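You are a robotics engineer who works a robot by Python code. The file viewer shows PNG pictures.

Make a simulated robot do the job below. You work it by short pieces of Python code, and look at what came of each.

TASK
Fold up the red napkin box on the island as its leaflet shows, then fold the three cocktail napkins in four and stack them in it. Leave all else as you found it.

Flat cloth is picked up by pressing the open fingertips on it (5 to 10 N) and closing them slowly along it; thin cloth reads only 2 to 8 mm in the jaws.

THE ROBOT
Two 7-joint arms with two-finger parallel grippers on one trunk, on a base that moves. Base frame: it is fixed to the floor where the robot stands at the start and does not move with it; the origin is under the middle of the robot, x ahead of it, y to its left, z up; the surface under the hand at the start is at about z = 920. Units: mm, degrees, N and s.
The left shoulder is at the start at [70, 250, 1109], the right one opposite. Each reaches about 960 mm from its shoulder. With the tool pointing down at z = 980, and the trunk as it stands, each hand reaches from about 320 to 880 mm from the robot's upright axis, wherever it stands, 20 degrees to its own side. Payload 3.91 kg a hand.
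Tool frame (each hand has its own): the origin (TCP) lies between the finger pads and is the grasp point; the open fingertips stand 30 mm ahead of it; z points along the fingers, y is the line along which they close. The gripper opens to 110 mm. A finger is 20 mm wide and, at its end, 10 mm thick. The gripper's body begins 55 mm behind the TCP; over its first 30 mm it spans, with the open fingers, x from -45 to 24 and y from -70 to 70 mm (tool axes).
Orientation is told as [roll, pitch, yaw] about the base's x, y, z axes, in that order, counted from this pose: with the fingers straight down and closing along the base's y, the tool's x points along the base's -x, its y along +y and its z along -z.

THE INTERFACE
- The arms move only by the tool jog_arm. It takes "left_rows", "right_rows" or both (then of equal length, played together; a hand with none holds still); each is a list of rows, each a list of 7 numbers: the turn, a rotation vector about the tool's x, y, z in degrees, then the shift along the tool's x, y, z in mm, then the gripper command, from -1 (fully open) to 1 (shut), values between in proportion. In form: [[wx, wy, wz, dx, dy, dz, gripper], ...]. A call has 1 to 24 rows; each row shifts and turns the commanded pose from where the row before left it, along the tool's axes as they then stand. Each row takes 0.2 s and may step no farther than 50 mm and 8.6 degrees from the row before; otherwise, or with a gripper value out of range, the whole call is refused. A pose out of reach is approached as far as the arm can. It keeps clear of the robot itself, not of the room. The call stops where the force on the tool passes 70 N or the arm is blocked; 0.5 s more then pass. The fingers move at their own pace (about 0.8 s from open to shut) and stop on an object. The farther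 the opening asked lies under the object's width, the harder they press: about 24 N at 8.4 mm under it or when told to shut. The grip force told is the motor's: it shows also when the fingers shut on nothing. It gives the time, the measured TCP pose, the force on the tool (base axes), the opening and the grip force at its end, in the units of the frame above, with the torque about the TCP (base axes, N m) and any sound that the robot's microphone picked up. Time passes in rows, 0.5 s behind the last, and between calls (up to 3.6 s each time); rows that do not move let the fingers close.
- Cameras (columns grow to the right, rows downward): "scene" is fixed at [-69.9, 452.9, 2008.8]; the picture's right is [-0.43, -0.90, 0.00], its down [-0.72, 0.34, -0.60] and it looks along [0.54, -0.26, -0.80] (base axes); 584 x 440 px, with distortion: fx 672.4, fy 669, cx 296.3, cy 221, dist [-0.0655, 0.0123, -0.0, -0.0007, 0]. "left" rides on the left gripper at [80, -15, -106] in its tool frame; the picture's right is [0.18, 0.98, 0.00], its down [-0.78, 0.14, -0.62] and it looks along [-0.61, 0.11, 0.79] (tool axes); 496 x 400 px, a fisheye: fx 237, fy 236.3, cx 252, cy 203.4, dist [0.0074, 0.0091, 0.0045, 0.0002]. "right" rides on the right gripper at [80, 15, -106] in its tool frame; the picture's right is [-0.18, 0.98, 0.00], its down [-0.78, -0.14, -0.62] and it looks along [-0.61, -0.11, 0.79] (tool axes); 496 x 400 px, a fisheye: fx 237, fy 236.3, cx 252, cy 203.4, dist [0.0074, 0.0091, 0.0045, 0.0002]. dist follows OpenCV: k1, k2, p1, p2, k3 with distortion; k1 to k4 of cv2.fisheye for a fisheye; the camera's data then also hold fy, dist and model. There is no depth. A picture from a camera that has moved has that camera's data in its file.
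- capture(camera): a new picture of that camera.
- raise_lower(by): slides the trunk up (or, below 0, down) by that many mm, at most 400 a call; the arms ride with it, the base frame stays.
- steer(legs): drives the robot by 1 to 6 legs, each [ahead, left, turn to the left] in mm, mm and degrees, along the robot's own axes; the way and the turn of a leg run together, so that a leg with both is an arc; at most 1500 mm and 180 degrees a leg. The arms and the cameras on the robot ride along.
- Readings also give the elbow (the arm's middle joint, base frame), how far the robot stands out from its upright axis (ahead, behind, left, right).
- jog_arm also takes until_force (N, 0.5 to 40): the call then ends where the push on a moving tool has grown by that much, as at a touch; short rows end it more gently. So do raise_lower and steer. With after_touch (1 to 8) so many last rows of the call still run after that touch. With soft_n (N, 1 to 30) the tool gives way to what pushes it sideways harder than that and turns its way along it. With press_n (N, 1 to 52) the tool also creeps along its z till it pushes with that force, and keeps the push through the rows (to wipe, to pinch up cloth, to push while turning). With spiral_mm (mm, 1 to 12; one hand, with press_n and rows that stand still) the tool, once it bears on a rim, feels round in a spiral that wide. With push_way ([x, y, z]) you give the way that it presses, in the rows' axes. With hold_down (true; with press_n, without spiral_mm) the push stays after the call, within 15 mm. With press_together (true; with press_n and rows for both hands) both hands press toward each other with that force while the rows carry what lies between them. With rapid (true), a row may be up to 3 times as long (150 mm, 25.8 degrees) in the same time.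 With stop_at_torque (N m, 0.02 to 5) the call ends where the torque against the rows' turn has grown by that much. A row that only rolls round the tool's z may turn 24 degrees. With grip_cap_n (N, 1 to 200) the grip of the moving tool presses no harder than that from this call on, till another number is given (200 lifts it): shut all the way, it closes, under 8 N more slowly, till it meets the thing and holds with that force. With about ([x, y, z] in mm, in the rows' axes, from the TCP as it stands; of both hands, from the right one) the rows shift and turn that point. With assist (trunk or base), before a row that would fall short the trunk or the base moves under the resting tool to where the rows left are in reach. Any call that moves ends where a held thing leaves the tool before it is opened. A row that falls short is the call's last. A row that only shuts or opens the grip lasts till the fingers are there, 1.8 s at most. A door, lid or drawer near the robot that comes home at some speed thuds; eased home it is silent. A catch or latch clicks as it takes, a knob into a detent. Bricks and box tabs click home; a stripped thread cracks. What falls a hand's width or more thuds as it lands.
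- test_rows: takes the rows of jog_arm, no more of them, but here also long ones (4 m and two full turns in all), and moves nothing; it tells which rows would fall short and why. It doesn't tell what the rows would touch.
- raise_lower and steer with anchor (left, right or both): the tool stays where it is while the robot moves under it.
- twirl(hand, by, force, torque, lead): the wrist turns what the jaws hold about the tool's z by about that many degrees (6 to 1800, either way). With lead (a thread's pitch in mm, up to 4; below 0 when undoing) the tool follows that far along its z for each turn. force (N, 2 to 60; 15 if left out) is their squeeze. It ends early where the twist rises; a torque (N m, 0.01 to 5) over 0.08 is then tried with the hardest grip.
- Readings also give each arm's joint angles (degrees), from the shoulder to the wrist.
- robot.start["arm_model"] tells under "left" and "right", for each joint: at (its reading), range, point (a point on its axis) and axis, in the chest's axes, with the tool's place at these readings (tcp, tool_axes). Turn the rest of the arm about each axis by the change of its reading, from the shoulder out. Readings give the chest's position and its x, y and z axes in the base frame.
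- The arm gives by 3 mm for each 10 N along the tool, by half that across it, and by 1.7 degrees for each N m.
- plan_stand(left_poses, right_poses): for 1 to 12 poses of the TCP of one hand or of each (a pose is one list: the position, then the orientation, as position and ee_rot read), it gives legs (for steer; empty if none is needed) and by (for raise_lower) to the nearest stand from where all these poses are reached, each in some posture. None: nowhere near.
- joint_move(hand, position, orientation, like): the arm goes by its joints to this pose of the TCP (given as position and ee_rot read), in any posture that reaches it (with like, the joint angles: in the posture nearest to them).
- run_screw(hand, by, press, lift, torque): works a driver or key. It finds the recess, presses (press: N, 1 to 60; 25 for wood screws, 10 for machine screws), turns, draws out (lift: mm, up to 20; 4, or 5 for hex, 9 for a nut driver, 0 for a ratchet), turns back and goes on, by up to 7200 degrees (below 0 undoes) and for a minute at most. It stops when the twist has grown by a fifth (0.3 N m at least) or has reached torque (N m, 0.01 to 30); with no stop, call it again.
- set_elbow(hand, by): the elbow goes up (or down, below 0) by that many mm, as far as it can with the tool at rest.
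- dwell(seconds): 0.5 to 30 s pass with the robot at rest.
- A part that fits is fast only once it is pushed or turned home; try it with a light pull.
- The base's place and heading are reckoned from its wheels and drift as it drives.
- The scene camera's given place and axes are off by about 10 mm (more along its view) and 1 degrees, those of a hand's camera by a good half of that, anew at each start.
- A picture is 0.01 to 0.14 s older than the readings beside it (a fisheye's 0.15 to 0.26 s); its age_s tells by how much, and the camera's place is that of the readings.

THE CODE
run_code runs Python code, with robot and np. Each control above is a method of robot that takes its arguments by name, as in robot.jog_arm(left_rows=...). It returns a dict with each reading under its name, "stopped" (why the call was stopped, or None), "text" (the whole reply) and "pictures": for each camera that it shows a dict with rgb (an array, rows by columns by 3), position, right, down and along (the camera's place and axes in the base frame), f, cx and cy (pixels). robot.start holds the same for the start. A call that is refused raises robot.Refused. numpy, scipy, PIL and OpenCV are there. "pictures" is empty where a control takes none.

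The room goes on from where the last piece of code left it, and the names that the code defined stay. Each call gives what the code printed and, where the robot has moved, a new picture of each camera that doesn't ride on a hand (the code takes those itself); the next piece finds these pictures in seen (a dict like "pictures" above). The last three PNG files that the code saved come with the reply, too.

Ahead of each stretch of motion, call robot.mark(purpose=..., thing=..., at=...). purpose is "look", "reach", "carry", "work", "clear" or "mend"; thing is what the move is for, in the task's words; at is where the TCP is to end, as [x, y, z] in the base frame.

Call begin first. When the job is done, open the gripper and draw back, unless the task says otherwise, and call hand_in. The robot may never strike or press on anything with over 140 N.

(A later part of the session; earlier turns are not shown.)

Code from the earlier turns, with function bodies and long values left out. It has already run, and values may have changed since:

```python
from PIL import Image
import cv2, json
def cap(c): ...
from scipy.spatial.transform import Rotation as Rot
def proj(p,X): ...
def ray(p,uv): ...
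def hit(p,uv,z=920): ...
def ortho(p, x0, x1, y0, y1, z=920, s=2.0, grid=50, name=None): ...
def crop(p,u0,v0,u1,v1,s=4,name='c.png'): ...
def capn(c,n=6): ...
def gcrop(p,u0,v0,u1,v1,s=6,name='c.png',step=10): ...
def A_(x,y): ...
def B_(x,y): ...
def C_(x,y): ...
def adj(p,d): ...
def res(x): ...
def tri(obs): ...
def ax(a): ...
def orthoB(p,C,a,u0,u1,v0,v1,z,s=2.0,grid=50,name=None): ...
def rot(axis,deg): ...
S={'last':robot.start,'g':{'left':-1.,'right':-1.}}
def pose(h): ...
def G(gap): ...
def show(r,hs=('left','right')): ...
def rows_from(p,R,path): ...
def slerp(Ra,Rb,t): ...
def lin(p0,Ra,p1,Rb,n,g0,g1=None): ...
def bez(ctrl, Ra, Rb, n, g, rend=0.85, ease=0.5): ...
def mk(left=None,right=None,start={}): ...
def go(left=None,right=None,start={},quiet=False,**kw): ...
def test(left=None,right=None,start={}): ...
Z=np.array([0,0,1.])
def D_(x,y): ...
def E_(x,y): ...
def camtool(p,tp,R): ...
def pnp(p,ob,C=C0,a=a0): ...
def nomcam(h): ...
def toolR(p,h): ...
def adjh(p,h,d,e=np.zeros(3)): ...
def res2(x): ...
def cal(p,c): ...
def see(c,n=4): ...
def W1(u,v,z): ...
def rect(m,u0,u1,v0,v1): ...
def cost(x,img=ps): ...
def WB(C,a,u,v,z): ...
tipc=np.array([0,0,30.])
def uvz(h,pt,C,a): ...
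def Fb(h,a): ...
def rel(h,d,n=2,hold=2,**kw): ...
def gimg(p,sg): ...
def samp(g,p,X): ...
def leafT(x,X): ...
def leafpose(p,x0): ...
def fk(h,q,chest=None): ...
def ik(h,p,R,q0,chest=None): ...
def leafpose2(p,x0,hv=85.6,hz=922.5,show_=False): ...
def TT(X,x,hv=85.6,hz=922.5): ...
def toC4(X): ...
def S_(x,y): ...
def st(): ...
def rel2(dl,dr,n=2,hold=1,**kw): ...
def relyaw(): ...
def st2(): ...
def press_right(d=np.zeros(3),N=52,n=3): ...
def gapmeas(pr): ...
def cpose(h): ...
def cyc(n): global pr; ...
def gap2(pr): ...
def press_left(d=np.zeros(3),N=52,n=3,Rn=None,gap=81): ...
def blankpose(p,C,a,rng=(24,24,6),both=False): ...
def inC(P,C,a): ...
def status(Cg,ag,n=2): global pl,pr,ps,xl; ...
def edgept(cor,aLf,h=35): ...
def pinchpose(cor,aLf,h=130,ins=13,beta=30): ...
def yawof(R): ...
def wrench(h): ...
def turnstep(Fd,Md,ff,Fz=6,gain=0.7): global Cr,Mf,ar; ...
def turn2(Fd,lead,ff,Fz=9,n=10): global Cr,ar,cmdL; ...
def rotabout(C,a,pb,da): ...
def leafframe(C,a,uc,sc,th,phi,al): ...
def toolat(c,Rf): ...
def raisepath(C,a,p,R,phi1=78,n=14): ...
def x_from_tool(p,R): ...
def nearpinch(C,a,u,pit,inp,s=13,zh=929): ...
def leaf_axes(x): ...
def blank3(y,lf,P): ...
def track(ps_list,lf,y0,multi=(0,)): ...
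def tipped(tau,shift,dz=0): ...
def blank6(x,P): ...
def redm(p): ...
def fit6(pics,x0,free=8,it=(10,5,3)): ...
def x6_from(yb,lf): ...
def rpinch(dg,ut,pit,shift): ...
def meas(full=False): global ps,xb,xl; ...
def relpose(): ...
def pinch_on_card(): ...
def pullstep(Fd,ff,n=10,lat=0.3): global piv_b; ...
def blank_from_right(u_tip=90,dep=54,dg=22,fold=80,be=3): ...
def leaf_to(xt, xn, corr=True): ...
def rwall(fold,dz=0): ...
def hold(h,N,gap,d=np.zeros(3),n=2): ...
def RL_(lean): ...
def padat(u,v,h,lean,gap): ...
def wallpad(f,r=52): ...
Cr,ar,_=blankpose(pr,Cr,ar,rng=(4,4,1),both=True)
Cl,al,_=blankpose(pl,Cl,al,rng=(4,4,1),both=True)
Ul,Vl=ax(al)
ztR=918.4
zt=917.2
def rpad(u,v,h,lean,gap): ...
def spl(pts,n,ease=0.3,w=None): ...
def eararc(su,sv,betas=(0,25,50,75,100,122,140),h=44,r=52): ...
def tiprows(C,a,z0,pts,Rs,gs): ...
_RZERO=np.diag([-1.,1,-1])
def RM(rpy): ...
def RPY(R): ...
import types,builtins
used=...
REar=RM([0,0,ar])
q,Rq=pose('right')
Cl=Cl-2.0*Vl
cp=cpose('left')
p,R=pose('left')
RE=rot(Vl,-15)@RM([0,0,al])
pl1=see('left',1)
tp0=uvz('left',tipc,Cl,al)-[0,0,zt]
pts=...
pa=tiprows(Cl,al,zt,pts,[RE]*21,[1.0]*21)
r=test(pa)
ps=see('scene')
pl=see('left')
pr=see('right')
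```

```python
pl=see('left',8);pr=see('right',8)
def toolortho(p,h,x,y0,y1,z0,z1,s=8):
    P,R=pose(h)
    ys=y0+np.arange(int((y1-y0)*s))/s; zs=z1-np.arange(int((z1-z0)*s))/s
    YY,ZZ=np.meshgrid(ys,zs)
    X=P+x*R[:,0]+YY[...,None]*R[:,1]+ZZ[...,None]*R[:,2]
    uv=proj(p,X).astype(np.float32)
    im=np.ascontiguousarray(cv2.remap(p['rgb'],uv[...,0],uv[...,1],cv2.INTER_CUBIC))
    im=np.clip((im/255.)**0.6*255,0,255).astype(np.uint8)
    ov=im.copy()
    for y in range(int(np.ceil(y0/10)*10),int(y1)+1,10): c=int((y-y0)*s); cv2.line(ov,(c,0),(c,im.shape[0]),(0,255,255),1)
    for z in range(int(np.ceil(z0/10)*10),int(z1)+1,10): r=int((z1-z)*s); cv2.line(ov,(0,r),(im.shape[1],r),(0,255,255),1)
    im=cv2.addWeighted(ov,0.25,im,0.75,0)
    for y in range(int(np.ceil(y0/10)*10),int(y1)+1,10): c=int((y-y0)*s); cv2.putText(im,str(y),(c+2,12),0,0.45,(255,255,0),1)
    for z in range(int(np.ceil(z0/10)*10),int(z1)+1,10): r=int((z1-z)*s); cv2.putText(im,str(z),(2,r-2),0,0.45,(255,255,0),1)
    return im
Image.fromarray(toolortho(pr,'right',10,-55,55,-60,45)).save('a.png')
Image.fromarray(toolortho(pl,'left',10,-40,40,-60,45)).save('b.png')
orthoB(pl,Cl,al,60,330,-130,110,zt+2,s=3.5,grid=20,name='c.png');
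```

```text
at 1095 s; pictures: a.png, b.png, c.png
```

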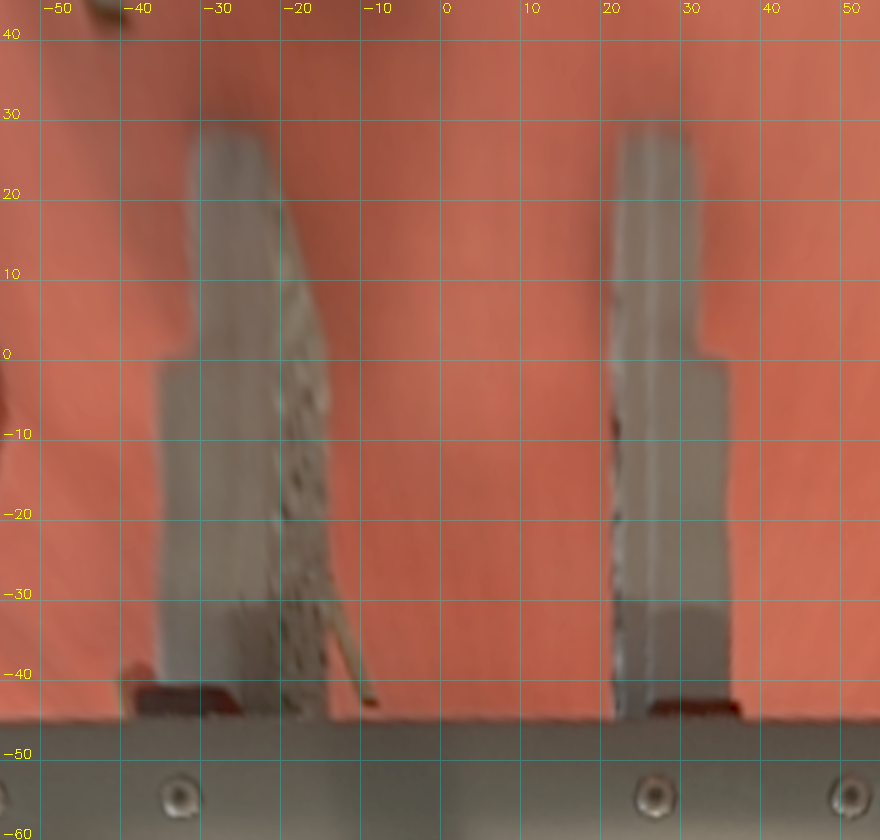

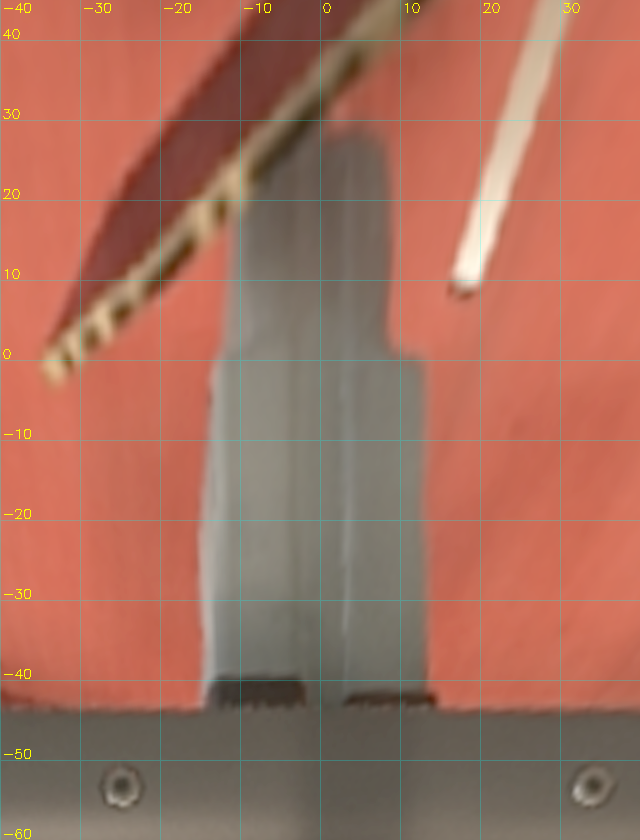

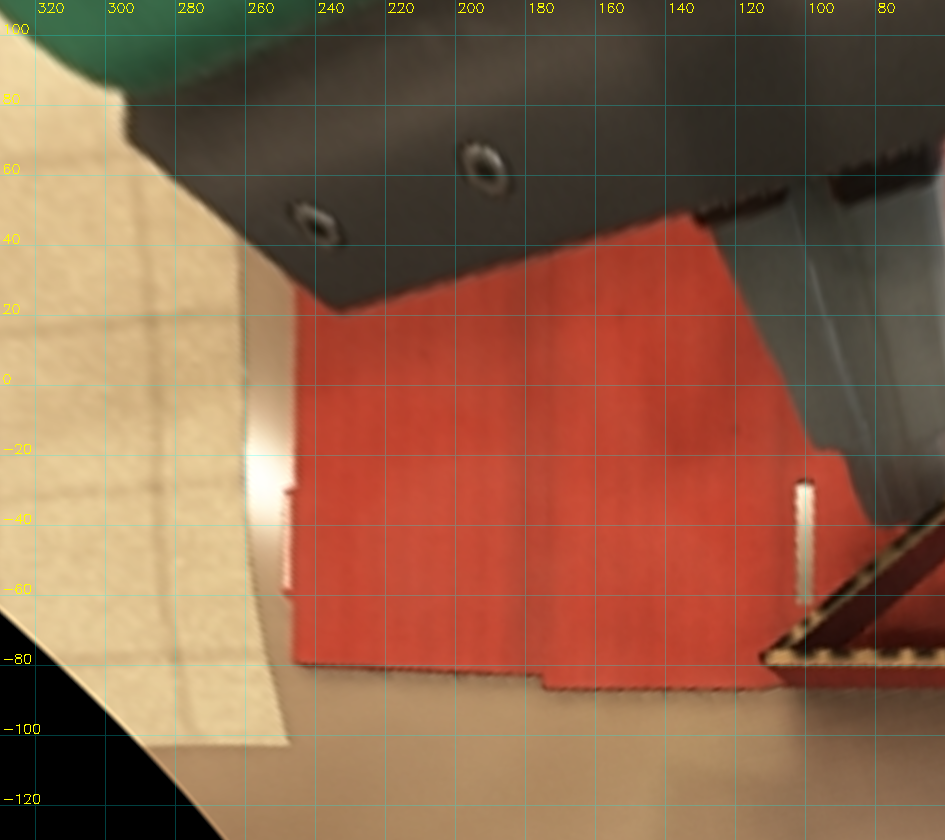

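```python
from scipy.optimize import minimize
L1,L2,L3=66.6,8.0,64.7
def chain(th):
    a=np.cumsum(th); P=[np.array([0,1.5])]
    for l,x in zip((L1,L2,L3),a): P.append(P[-1]+l*np.array([np.cos(x),np.sin(x)]))
    return np.array(P)
def fingers2(B,lam,g):
    l=np.radians(lam); e=np.array([np.cos(l),-np.sin(l)]); up=np.array([np.sin(l),np.cos(l)]); B=np.array(B,float)
    # boxes as (y0,y1,h0,h1) from B
    return B,e,up,[(0,10,0,30),(-4,10,30,85),(10+g,20+g,0,30),(10+g,24+g,30,85),(10+g/2-70,10+g/2+70,85,120)]
ss=[(0,t) for t in np.linspace(0.3,1,48)]+[(1,t) for t in np.linspace(0.1,1,6)]+[(2,t) for t in np.linspace(0.02,1,64)]
si=np.array([s[0] for s in ss]); st=np.array([s[1] for s in ss])
def cardpts(th):
    P=chain(th); return P[si]+(P[si+1]-P[si])*st[:,None]
def pen(X,F):
    B,e,up,bx=F; y=(X-B)@e; h=(X-B)@up; out=np.zeros(len(X))
    for y0,y1,h0,h1 in bx:
        dy=np.maximum(y0-y,y-y1); dh=np.maximum(h0-h,h-h1)
        d=np.where((dy>0)&(dh>0),np.hypot(dy,dh),np.maximum(dy,dh))
        out=np.maximum(out,1.5-d)
    return out
def simul(path,th0=(0,0,0),rest0=(0,0,0),mu=0.0,kk=(132,122,122),sub=8):
    th=np.radians(np.array(th0,float)); rest=np.radians(np.array(rest0,float)); kk=np.array(kk,float); res=[]
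    path=np.array(path,float); Fp=fingers2(path[0,:2],path[0,2],path[0,3]); Np=np.zeros(len(ss))
    for i in range(1,len(path)):
        for t in np.arange(1,sub+1)/sub:
            q=path[i-1]+(path[i]-path[i-1])*t; F=fingers2(q[:2],q[2],q[3]); X0=cardpts(th)
            loc=np.c_[(X0-Fp[0])@Fp[1],(X0-Fp[0])@Fp[2]]; loc[loc[:,0]>12,0]+=F[3][2][0]-Fp[3][2][0]; Xs=F[0]+loc[:,:1]*F[1]+loc[:,1:]*F[2]
            def E(x):
                X=cardpts(x); P=chain(x)
                return .5*(kk*(x-rest)**2).sum()+0.09*(P[0,1]+P[1,1])/2+0.09*(P[2,1]+P[3,1])/2+2.0*(pen(X,F)**2).sum()+50*min(P[1,1]-1.5,0)**2+mu*(Np*np.sqrt(((X-Xs)**2).sum(1)+0.01)).sum()
            s=minimize(E,th,method='Nelder-Mead',options=dict(initial_simplex=th+np.vstack([np.zeros(3),np.eye(3)*0.01]),xatol=2e-4,fatol=1e-4))
            th=s.x; rest=np.maximum(rest,0.5*th); Np=4.0*pen(cardpts(th),F); Fp=F
        res.append((q,th.copy(),Np.sum()))
    return res
def draw(res,name,every=1):
    r=res[::every]; W=260; cols=5; rows=(len(r)+cols-1)//cols; im=np.full((rows*220,cols*W,3),255,np.uint8)
    for k,(q,th,N) in enumerate(r):
        ox,oy=(k%cols)*W+85,(k//cols)*220+210; T=lambda p:(int(ox+p[0]),int(oy-p[1]))
        cv2.line(im,T((-85,0)),T((170,0)),(0,0,0),1); P=chain(th)
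        for a_,b_ in zip(P[:-1],P[1:]): cv2.line(im,T(a_),T(b_),(200,0,0),2)
        cv2.polylines(im,[np.array([T(p) for p in [(-2.6,3),(-2.6,64),(19,78),(28,66),(28,26)]])],True,(255,170,170),1)
        B,e,up,bx=fingers2(q[:2],q[2],q[3])
        for y0,y1,h0,h1 in bx: cv2.polylines(im,[np.array([T(B+y*e+h*up) for y,h in ((y0,h0),(y1,h0),(y1,h1),(y0,h1))])],True,(0,100,0),1)
        cv2.putText(im,'%d: %d %d %d N%.1f'%(k*every,*np.degrees(th),N),(ox-80,oy-190),0,0.45,(0,0,255),1)
    Image.fromarray(im).save(name)
key=[(128,26,-3.5,55),(114,52,10,55),(98,76,24,56),(78,92,37,58),(54,101,48,62),(32,101,54,66),(15,92,55,68),(2,82,52,62),(-16,76,42,56),(-34,66,26,52),(-44,52,14,46),(-40,36,8,36),(-28,23,3,21),(-17,18,0,9)]
path=spl(np.array(key),26,ease=0.0)
path=np.vstack([key[0],path])
for mu,nm in ((0.0,'a.png'),(0.5,'b.png')):
    res=simul(np.vstack([(139.5,0.3,-3.5,55),path]),th0=(0,12,12),mu=mu,sub=6)
    draw(res,nm,1)
```

```text
at 1095 s; pictures: a.png, b.png
```

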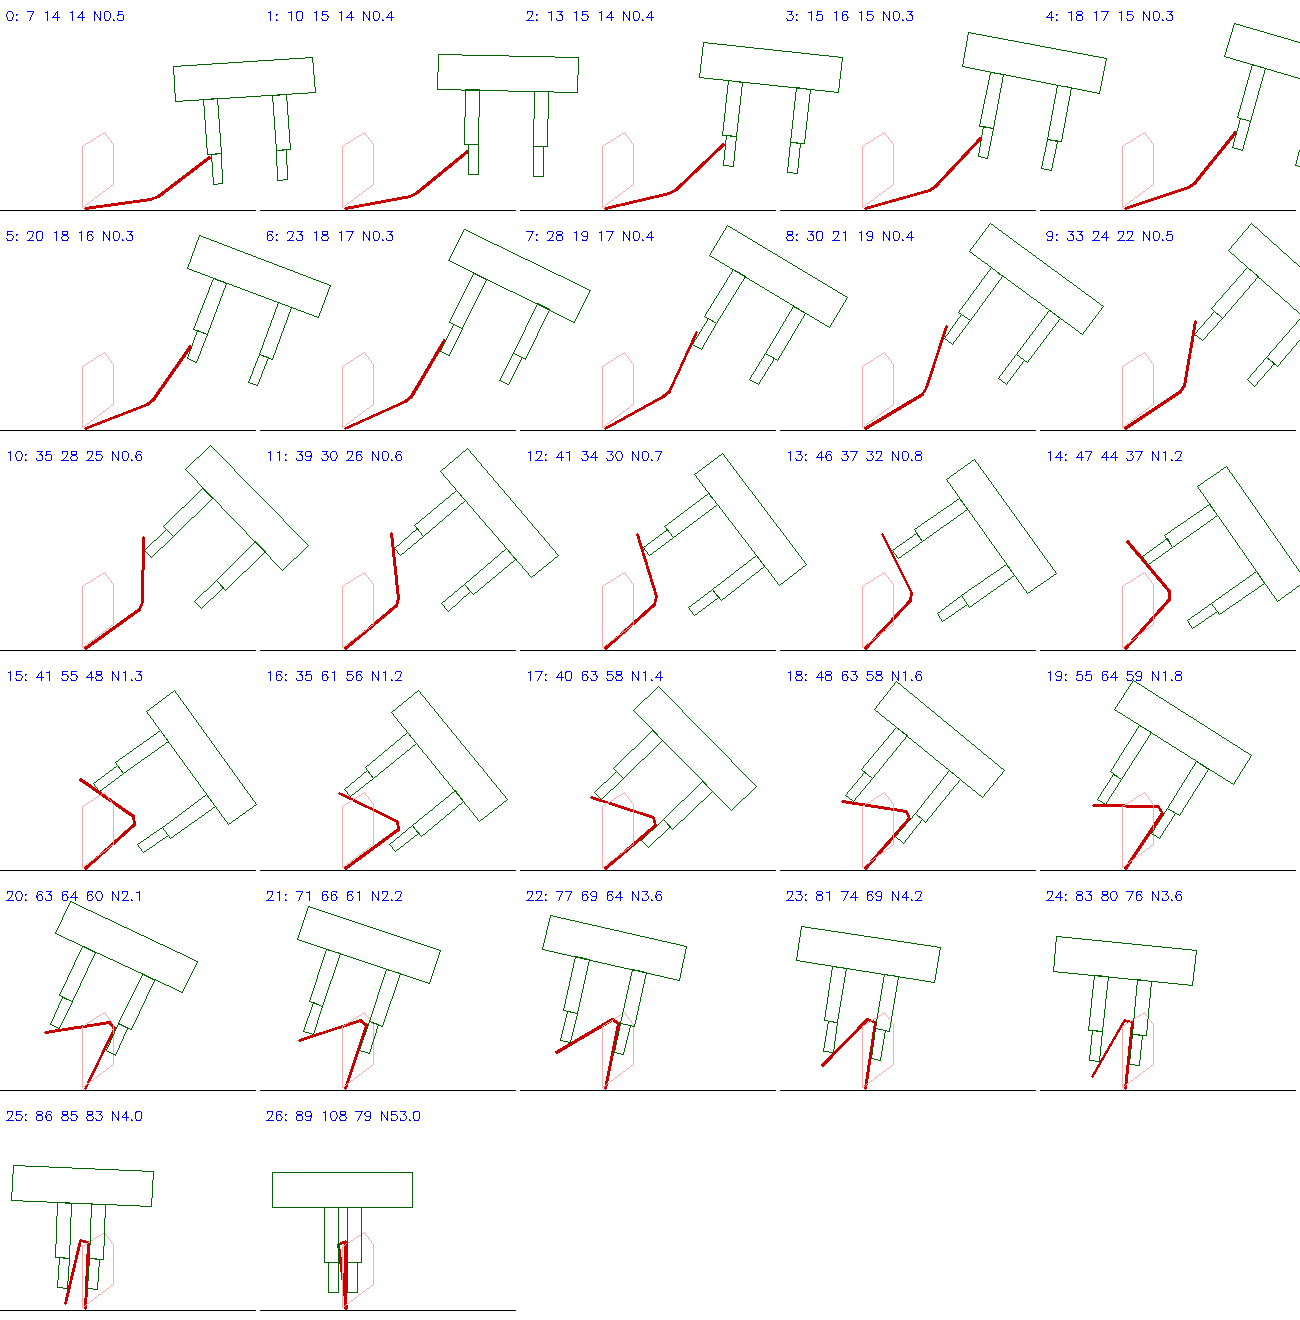

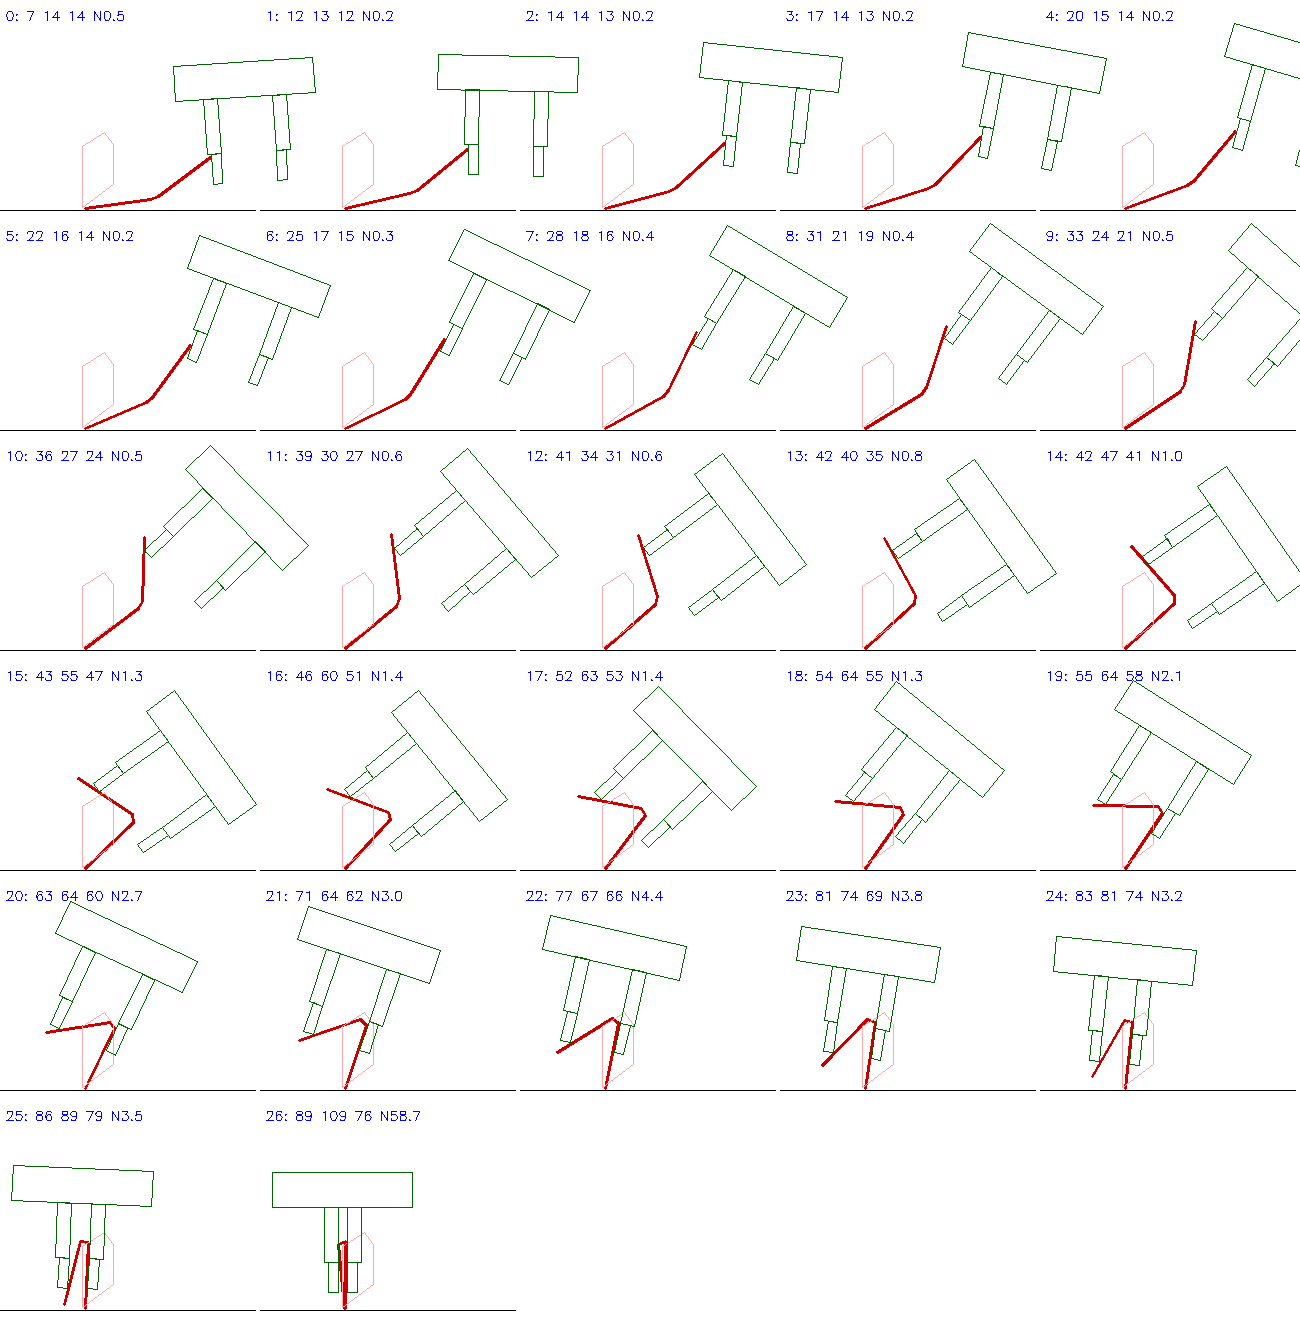

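```python
def endpose(C,a,z0,sg,w,z,lam,g,v=0.0,yaw=None):
    # sg=+1 left end, -1 right end; (w,z)= back corner of inner fingertip; lam= outward lean
    U_,V_=ax(a); R=rot(V_,-sg*lam)@RM([0,0,a if yaw is None else yaw])
    l=np.radians(lam); c=np.array([w,z])+(10+g/2)*np.array([np.cos(l),-np.sin(l)])
    return (WB(C,a,sg*(107.4+c[0]),v,z0+c[1])-30*R[:,2],R,G(g))
pE,REn,gE=endpose(Cl,al,zt,1,142.0,10,-3.5,55)
tE=pE+30*REn[:,2]; uvE=inC(tE,Cl,al); print(uvE,tE[2]-zt, RPY(REn))
t0=uvz('left',tipc,Cl,al); t0[2]-=zt; print(t0)
pts=spl([t0,(100,-42,60),(127,-14,90),(200,0,88),(268,0,50),(uvE[0],0,tE[2]-zt)],20,ease=0.4,w=[2.2,2.2,1.4,0.8,1,1.8])
R0=pose('left')[1]
Rs=[slerp(R0,REn,np.clip((i-6)/11,0,1)) for i in range(20)]
gs=[G(55*np.clip((i-8)/6,0,1)) for i in range(20)]
path=tiprows(Cl,al,zt,pts,Rs,gs)
print(np.round(pts))
test(left=path)
def fromIO(base,fold,r,s):
    P=chain(np.radians([base,fold/2,fold/2])); f=np.radians(base+fold); b=np.radians(base)
    I=P[2]+r*np.array([np.cos(f),np.sin(f)])+1.5*np.array([np.sin(f),-np.cos(f)]); O=P[0]+s*np.array([np.cos(b),np.sin(b)])+1.5*np.array([np.sin(b),-np.cos(b)])
    d=O-I; g=np.linalg.norm(d); lam=np.degrees(np.arctan2(-d[1],d[0])); B=I-10*d/g
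    return (B[0],B[1],lam,g)
key=[(128,26,-3.5,55),(114,52,10,55),(98,76,24,56),(78,92,38,58),(54,101,50,62),(32,103,58,67),(15,101,60,67),fromIO(54,93,45,54),fromIO(70,100,46,52),fromIO(87,112,47,47),fromIO(90,140,47,33),fromIO(90,163,47,24)]
print(np.round(key,1))
pth=np.vstack([key[0],spl(np.array(key),24,ease=0.0)])
res=simul(np.vstack([(139.5,0.3,-3.5,55),pth]),th0=(0,12,12),mu=0.2,sub=6); draw(res,'a.png')
rows=[endpose(Cl,al,zt,1,*q) for q in pth[1:]]
test(left=rows,start={'left':pose('left')})
```

```text
[286.83   0.  ] 12.289320232557088 [3.5  0.   8.28]
[ 74.26 -52.92  44.18]
[[ 79. -52.  46.]
 [ 85. -50.  49.]
 [ 91. -48.  53.]
 [ 97. -44.  57.]
 [102. -40.  62.]
 [107. -35.  69.]
 [112. -28.  76.]
 [119. -20.  84.]
 [129. -13.  91.]
 [145.  -7.  95.]
 [164.  -3.  95.]
 [186.  -1.  91.]
 [211.   0.  84.]
 [234.   1.  75.]
 [253.   0.  63.]
 [267.   0.  51.]
 [277.  -0.  38.]
 [282.  -0.  27.]
 [285.  -0.  19.]
 [287.  -0.  12.]]
every row is in reach
[[128.   26.   -3.5  55. ]
 [114.   52.   10.   55. ]
 [ 98.   76.   24.   56. ]
 [ 78.   92.   38.   58. ]
 [ 54.  101.   50.   62. ]
 [ 32.  103.   58.   67. ]
 [ 15.  101.   60.   67. ]
 [ -5.1  97.1  54.2  55.1]
 [-34.6  86.1  34.   54.8]
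 [-57.6  60.9  11.5  52.9]
 [-48.9  36.1   1.8  40.4]
 [-33.1  24.5  -1.7  24.6]]
every row is in reach
at 1095 s; pictures: scene, a.png
```

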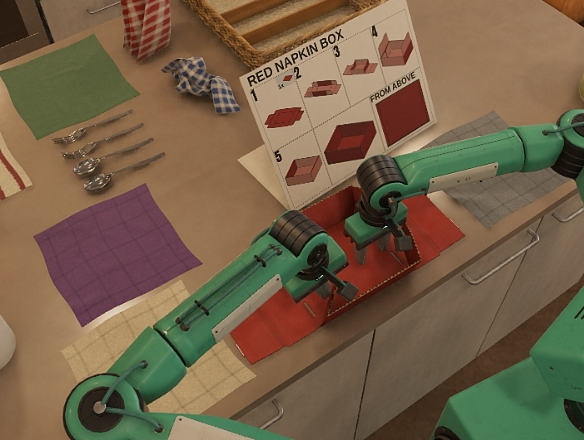

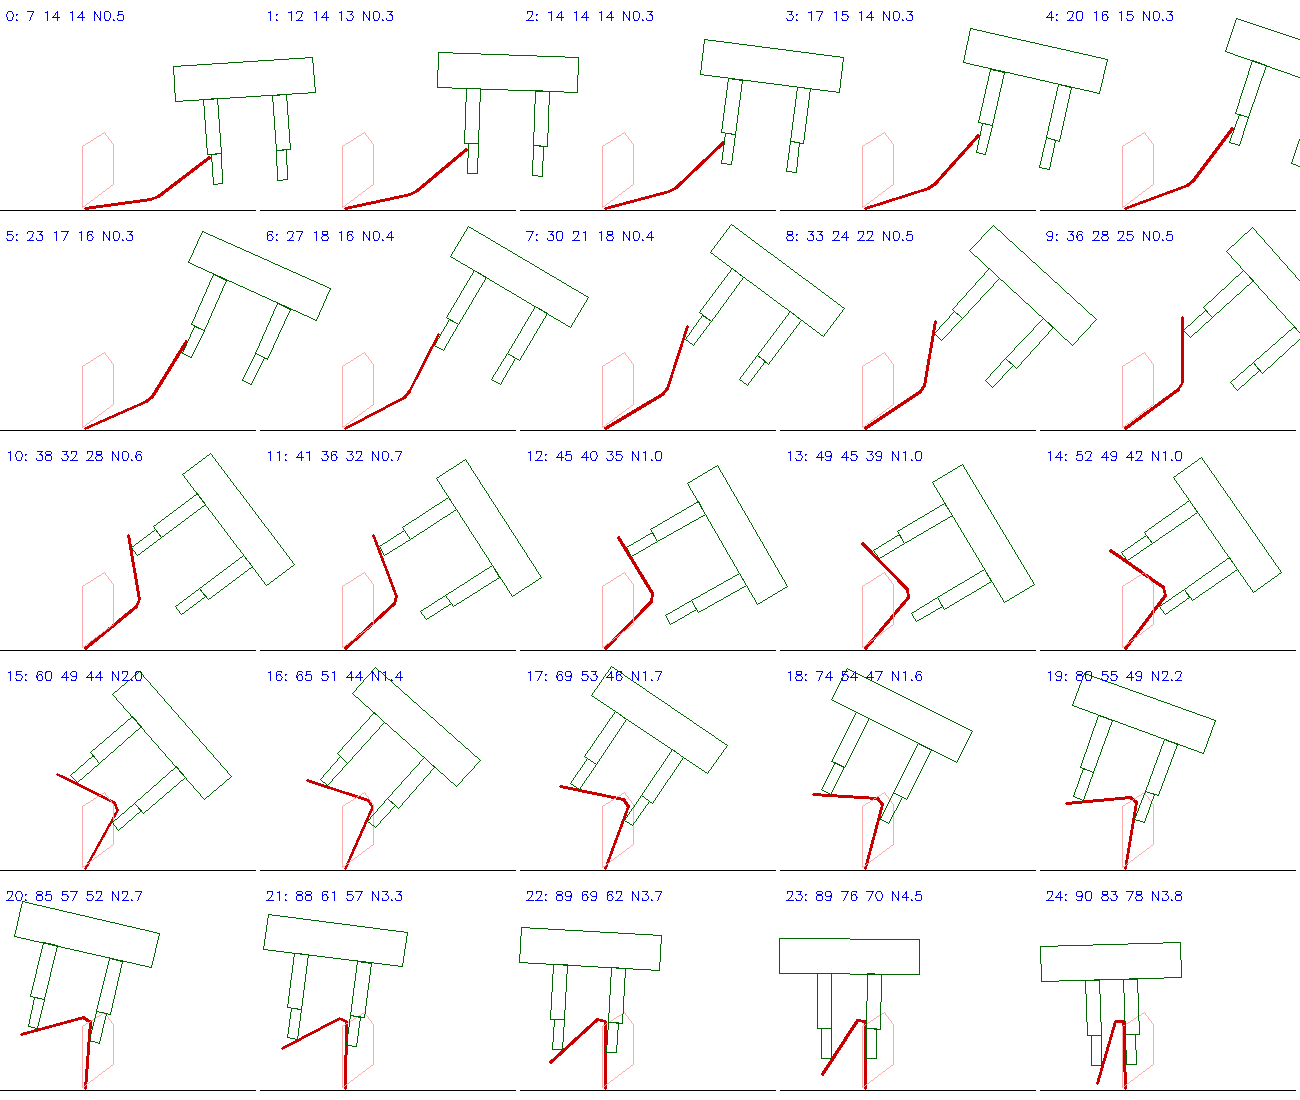

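```python
robot.mark(purpose='reach',thing='left end flap of the red napkin box',at=[float(x) for x in pE])
r=go(left=path)
pl=see('left',8);pr=see('right',4)
Image.fromarray(cv2.resize(pl['rgb'],None,fx=2,fy=2,interpolation=cv2.INTER_CUBIC)).save('l.png')
Image.fromarray(cv2.resize(pr['rgb'],None,fx=2,fy=2,interpolation=cv2.INTER_CUBIC)).save('r.png')
orthoB(pl,Cl,al,160,330,-110,60,zt+3,s=5,grid=10,name='c.png');
print(uvz('left',np.array([0,-37.5,30]),Cl,al))
```

```text
t 1100.3 stopped: None
  left p [498.2, 372.2, 959.4] rpy [3.2, 0.0, 8.4] F [0.4, 0.0, -0.6] M [-0.01, 0.05, 0.01] gap 55.4 gf 0.0 
     q [99.7, 68.9, -95.9, 115.6, 92.7, -94.0, 54.9] elb [231.1, 615.9, 1139.2]
  right p [531.2, 22.2, 952.4] rpy [0.1, 0.0, 9.0] F [-5.3, -4.4, 34.3] M [-0.16, 0.21, -0.01] gap 43.7 gf 0.2 
     q [93.8, 16.2, -90.3, 98.1, -86.3, 90.2, -107.1] elb [458.9, -341.8, 1140.0]
   left joints allow a turn about the tool's z of: [220.0, -110.0] | stops so far: 4, the hardest at 116 N
[248.41   0.08 927.35]
at 1100 s; pictures: scene, l.png, r.png, c.png
```

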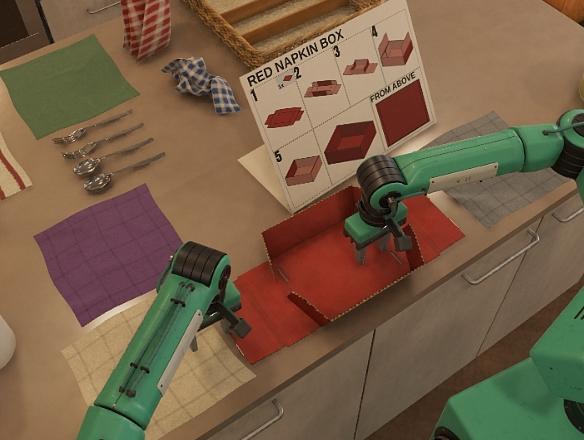

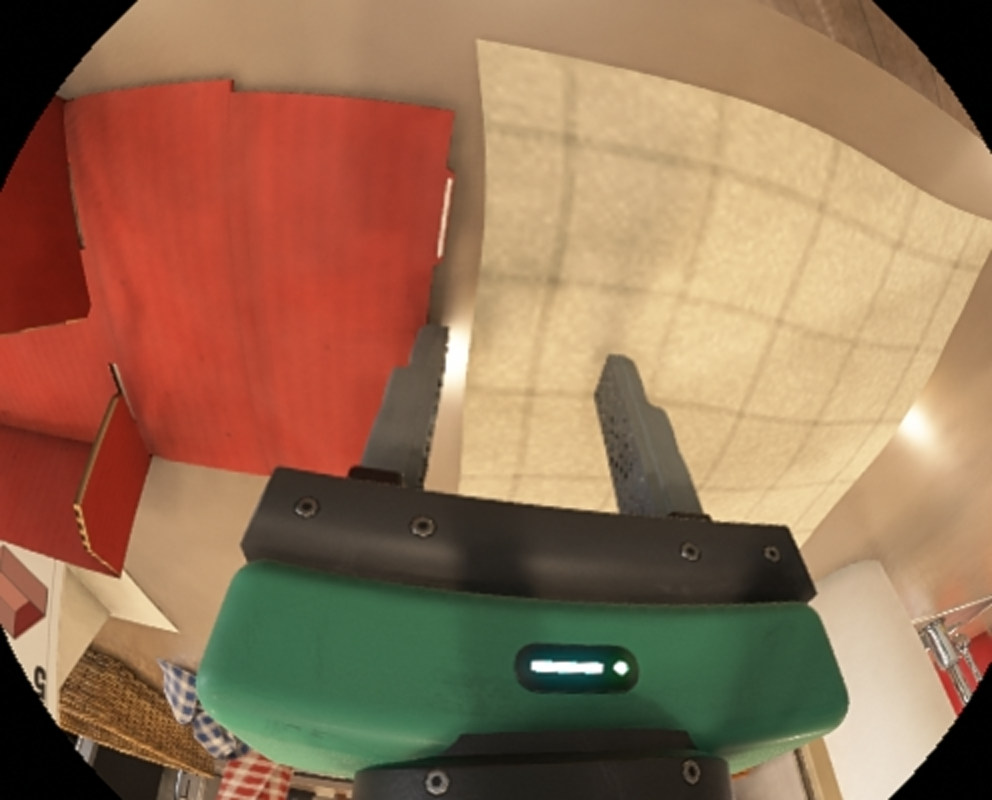

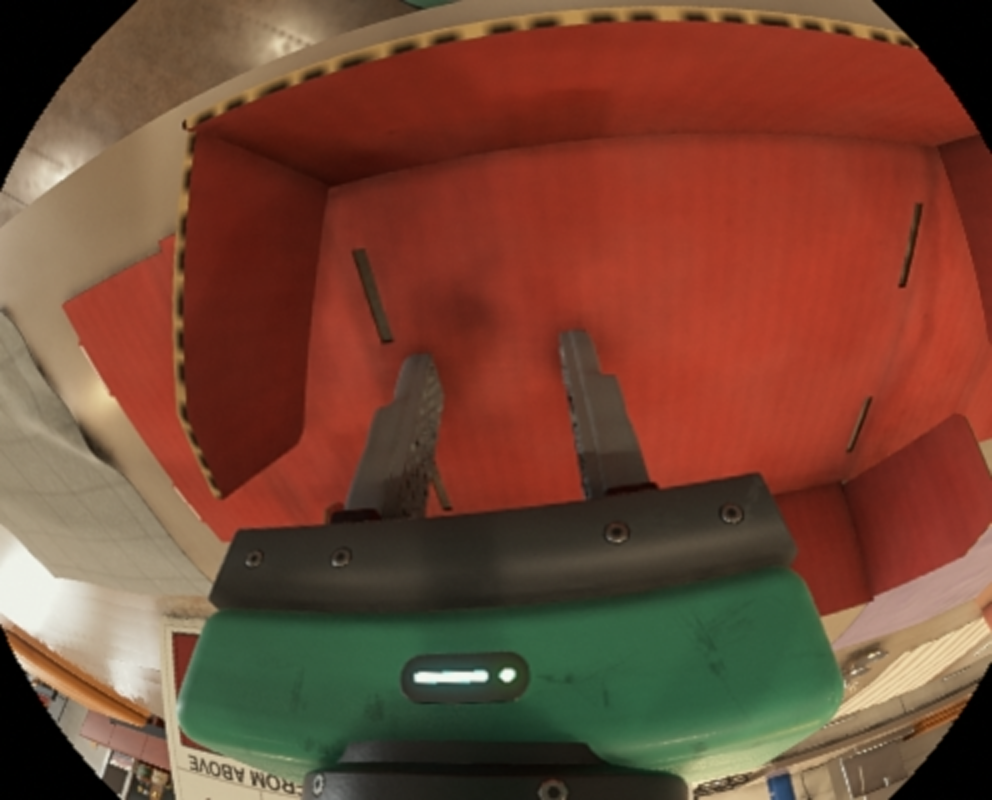

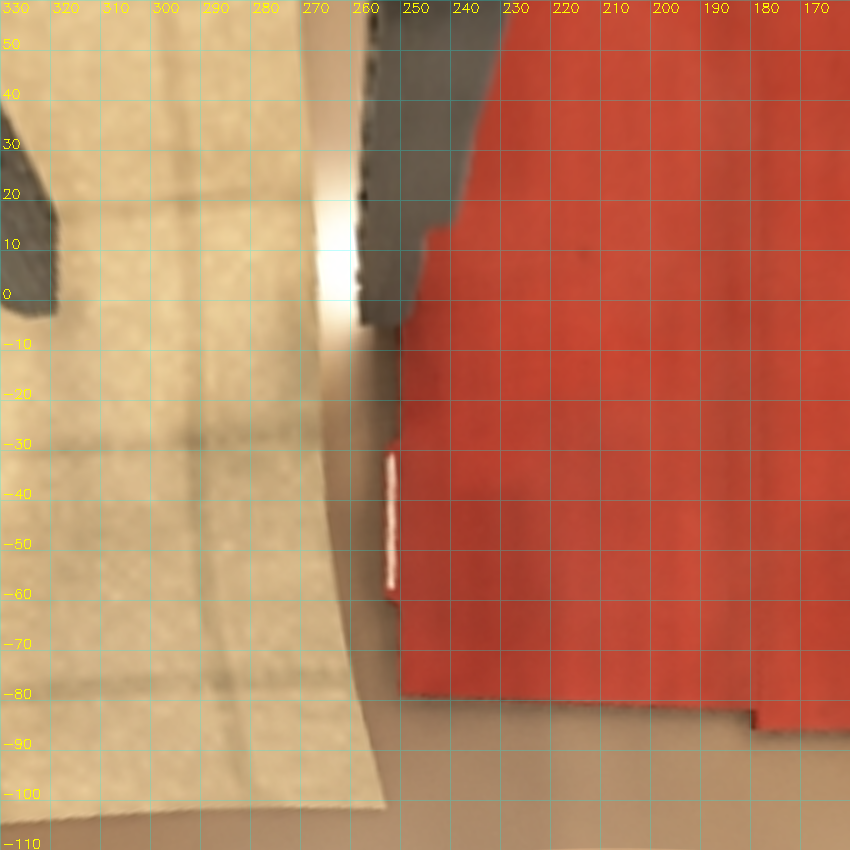

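```python
p0,R0=pose('left'); Bc=np.array([0,-37.5,30])
p1=p0+5.8*Ul-4*Z
rows=[(p0+4.5*Ul-1.5*Z,REn,G(55)),(p1,REn,G(55))]+lin(p1,REn,p1-10*Z,REn,7,G(55))
robot.mark(purpose='reach',thing='left end flap of the red napkin box',at=[float(x) for x in p1-6*Z])
r=go(left=rows,until_force=2.0)
print(uvz('left',Bc,Cl,al))
```

```text
t 1102.4 stopped: stopped in row 8 (left hand): the force on the tool changed by as much as was asked; the commanded pose now lies on the row's line, as far along as the tool got
  left p [497.4, 378.3, 949.5] rpy [3.1, 0.0, 8.4] F [-0.1, -0.2, 0.6] M [-0.05, 0.05, -0.01] gap 55.4 gf 0.0 
     q [98.7, 69.7, -96.1, 115.6, 91.7, -93.1, 54.0] elb [226.0, 618.0, 1136.1]
  right p [531.2, 22.2, 952.4] rpy [0.1, 0.0, 9.0] F [-5.1, -4.5, 34.2] M [-0.16, 0.18, -0.01] gap 43.7 gf 0.2 
     q [93.8, 16.2, -90.3, 98.1, -86.3, 90.2, -107.1] elb [458.9, -341.8, 1140.0]
   left joints allow a turn about the tool's z of: [220.0, -110.0] | stops so far: 4, the hardest at 116 N | stopped in row 8 (left hand): the force on the tool changed by as much as was asked; the commanded pose now lies on the row's line, as far along as the tool got
[254.51   0.16 917.52]
at 1102 s; pictures: scene
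```

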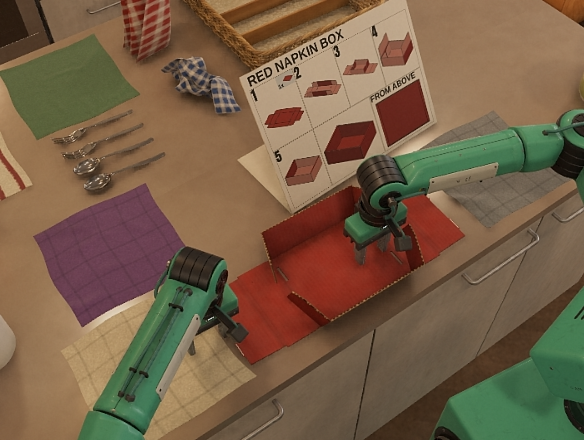

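```python
p0,R0=pose('left')
rows=[(p0-0.8*Ul+0.5*Z,R0,G(55))]+lin(p0-0.8*Ul+0.5*Z,R0,p0-9*Ul+0.5*Z,R0,8,G(55))
robot.mark(purpose='work',thing='left end wall of the red napkin box',at=[float(x) for x in p0-4*Ul])
r=go(left=rows,until_force=2.5)
print(uvz('left',Bc,Cl,al))
pl=see('left',6)
orthoB(pl,Cl,al,160,330,-110,60,zt+3,s=5,grid=10,name='c.png');
```

```text
t 1104.3 stopped: stopped in row 7 (left hand): the force on the tool changed by as much as was asked; the commanded pose now lies on the row's line, as far along as the tool got
  left p [497.9, 374.0, 950.4] rpy [3.2, 0.0, 8.4] F [1.2, 0.4, -0.3] M [0.06, 0.07, 0.05] gap 55.2 gf 0.0 
     q [98.6, 69.2, -96.0, 115.7, 91.7, -93.2, 54.8] elb [228.9, 617.1, 1136.0]
  right p [531.2, 22.3, 952.4] rpy [0.1, 0.0, 9.0] F [-5.3, -4.8, 34.4] M [-0.17, 0.19, 0.0] gap 43.7 gf 0.1 
     q [93.8, 16.2, -90.3, 98.1, -86.3, 90.2, -107.1] elb [458.9, -343.1, 1140.0]
   left joints allow a turn about the tool's z of: [220.0, -110.0] | stops so far: 4, the hardest at 116 N | stopped in row 7 (left hand): the force on the tool changed by as much as was asked; the commanded pose now lies on the row's line, as far along as the tool got
[250.24   0.04 918.35]
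at 1104 s; pictures: scene, c.png
```

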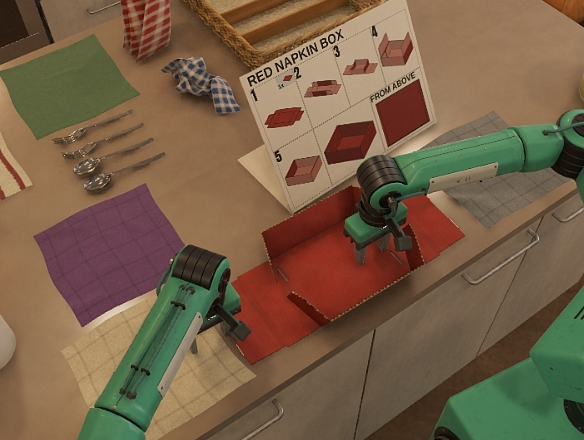

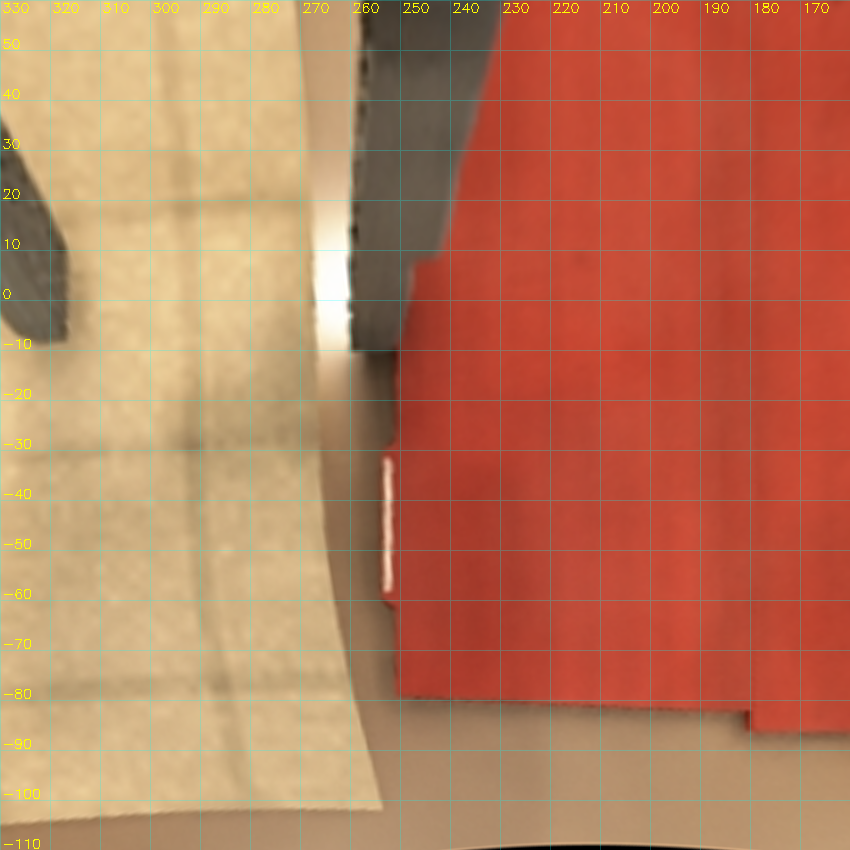

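```python
p0,R0=pose('left')
rows=[(p0+h*Z,R0,G(55)) for h in (-0.2,0.4,2.2,6.5,14,24,34)]
robot.mark(purpose='work',thing='left end wall of the red napkin box',at=[float(x) for x in p0-20*Ul+34*Z])
r=go(left=rows,press_n=7,push_way=[float(x) for x in R0.T@(-Ul)])
print(uvz('left',Bc,Cl,al))
pl=see('left',4)
Image.fromarray(cv2.resize(pl['rgb'],None,fx=2,fy=2,interpolation=cv2.INTER_CUBIC)).save('l.png')
```

```text
t 1106.2 stopped: None
  left p [498.1, 369.6, 984.4] rpy [3.2, 0.0, 8.3] F [0.3, 0.1, -0.8] M [-0.02, 0.03, 0.0] gap 55.4 gf 0.1 
     q [101.0, 68.4, -93.4, 115.3, 94.7, -97.1, 55.2] elb [233.0, 614.0, 1144.2]
  right p [531.3, 22.3, 952.4] rpy [0.1, 0.0, 9.0] F [-4.9, -4.4, 34.3] M [-0.15, 0.19, -0.03] gap 43.7 gf 0.1 
     q [93.8, 16.2, -90.3, 98.1, -86.3, 90.2, -107.1] elb [458.9, -343.1, 1140.0]
   left joints allow a turn about the tool's z of: [220.0, -110.0] | stops so far: 4, the hardest at 116 N
[245.85  -0.46 952.35]
at 1106 s; pictures: scene, l.png
```

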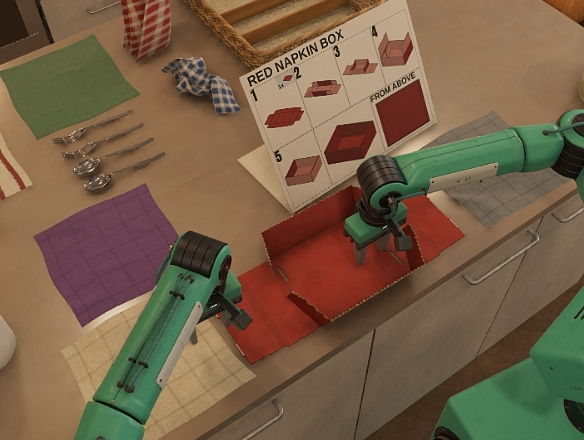

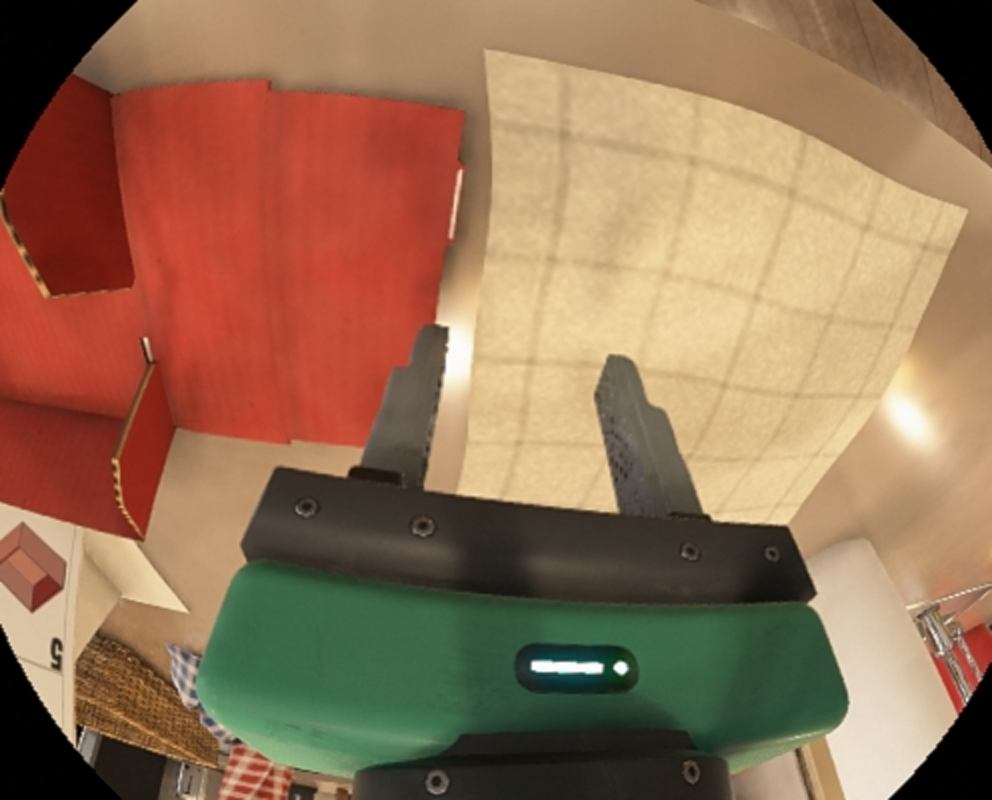

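```python
b=uvz('left',Bc,Cl,al); p0,R0=pose('left')
def atB(u,z): return (p0+(u-b[0])*Ul-b[1]*Vl+(z-b[2])*Z,REn,G(55))
robot.mark(purpose='mend',thing='left end flap of the red napkin box',at=[float(x) for x in atB(251,917.6)[0]])
r=go(left=[atB(249,944),atB(252,933),atB(253.3,925),atB(253.3,921)],quiet=True)
print(uvz('left',Bc,Cl,al))
b=uvz('left',Bc,Cl,al); p0,R0=pose('left')
r=go(left=[atB(252.6,920),atB(252,919),atB(251.5,918),atB(251.2,917),atB(251.2,916),atB(251.2,915)],until_force=2.0)
print(uvz('left',Bc,Cl,al))
pl=see('left',6)
orthoB(pl,Cl,al,160,330,-110,60,zt+3,s=5,grid=10,name='c.png');
```

```text
[253.93   0.65 920.5 ]
t 1109.0 stopped: stopped in row 6 (left hand): the force on the tool changed by as much as was asked; the commanded pose now lies on the row's line, as far along as the tool got
  left p [497.3, 374.6, 950.2] rpy [3.8, 0.1, 8.3] F [1.0, 0.2, 0.4] M [-0.03, 0.02, 0.03] gap 55.4 gf 0.2 
     q [97.4, 69.0, -94.6, 115.8, 91.3, -94.1, 54.9] elb [231.0, 616.1, 1133.0]
  right p [531.3, 22.3, 952.4] rpy [0.1, 0.0, 9.0] F [-4.8, -3.9, 34.4] M [-0.16, 0.17, 0.0] gap 43.7 gf 0.2 
     q [93.8, 16.2, -90.3, 98.1, -86.3, 90.2, -107.1] elb [459.0, -342.1, 1139.9]
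   left joints allow a turn about the tool's z of: [220.0, -110.0] | stops so far: 4, the hardest at 116 N | stopped in row 6 (left hand): the force on the tool changed by as much as was asked; the commanded pose now lies on the row's line, as far along as the tool got
[251.26  -0.59 917.78]
at 1109 s; pictures: scene, c.png
```

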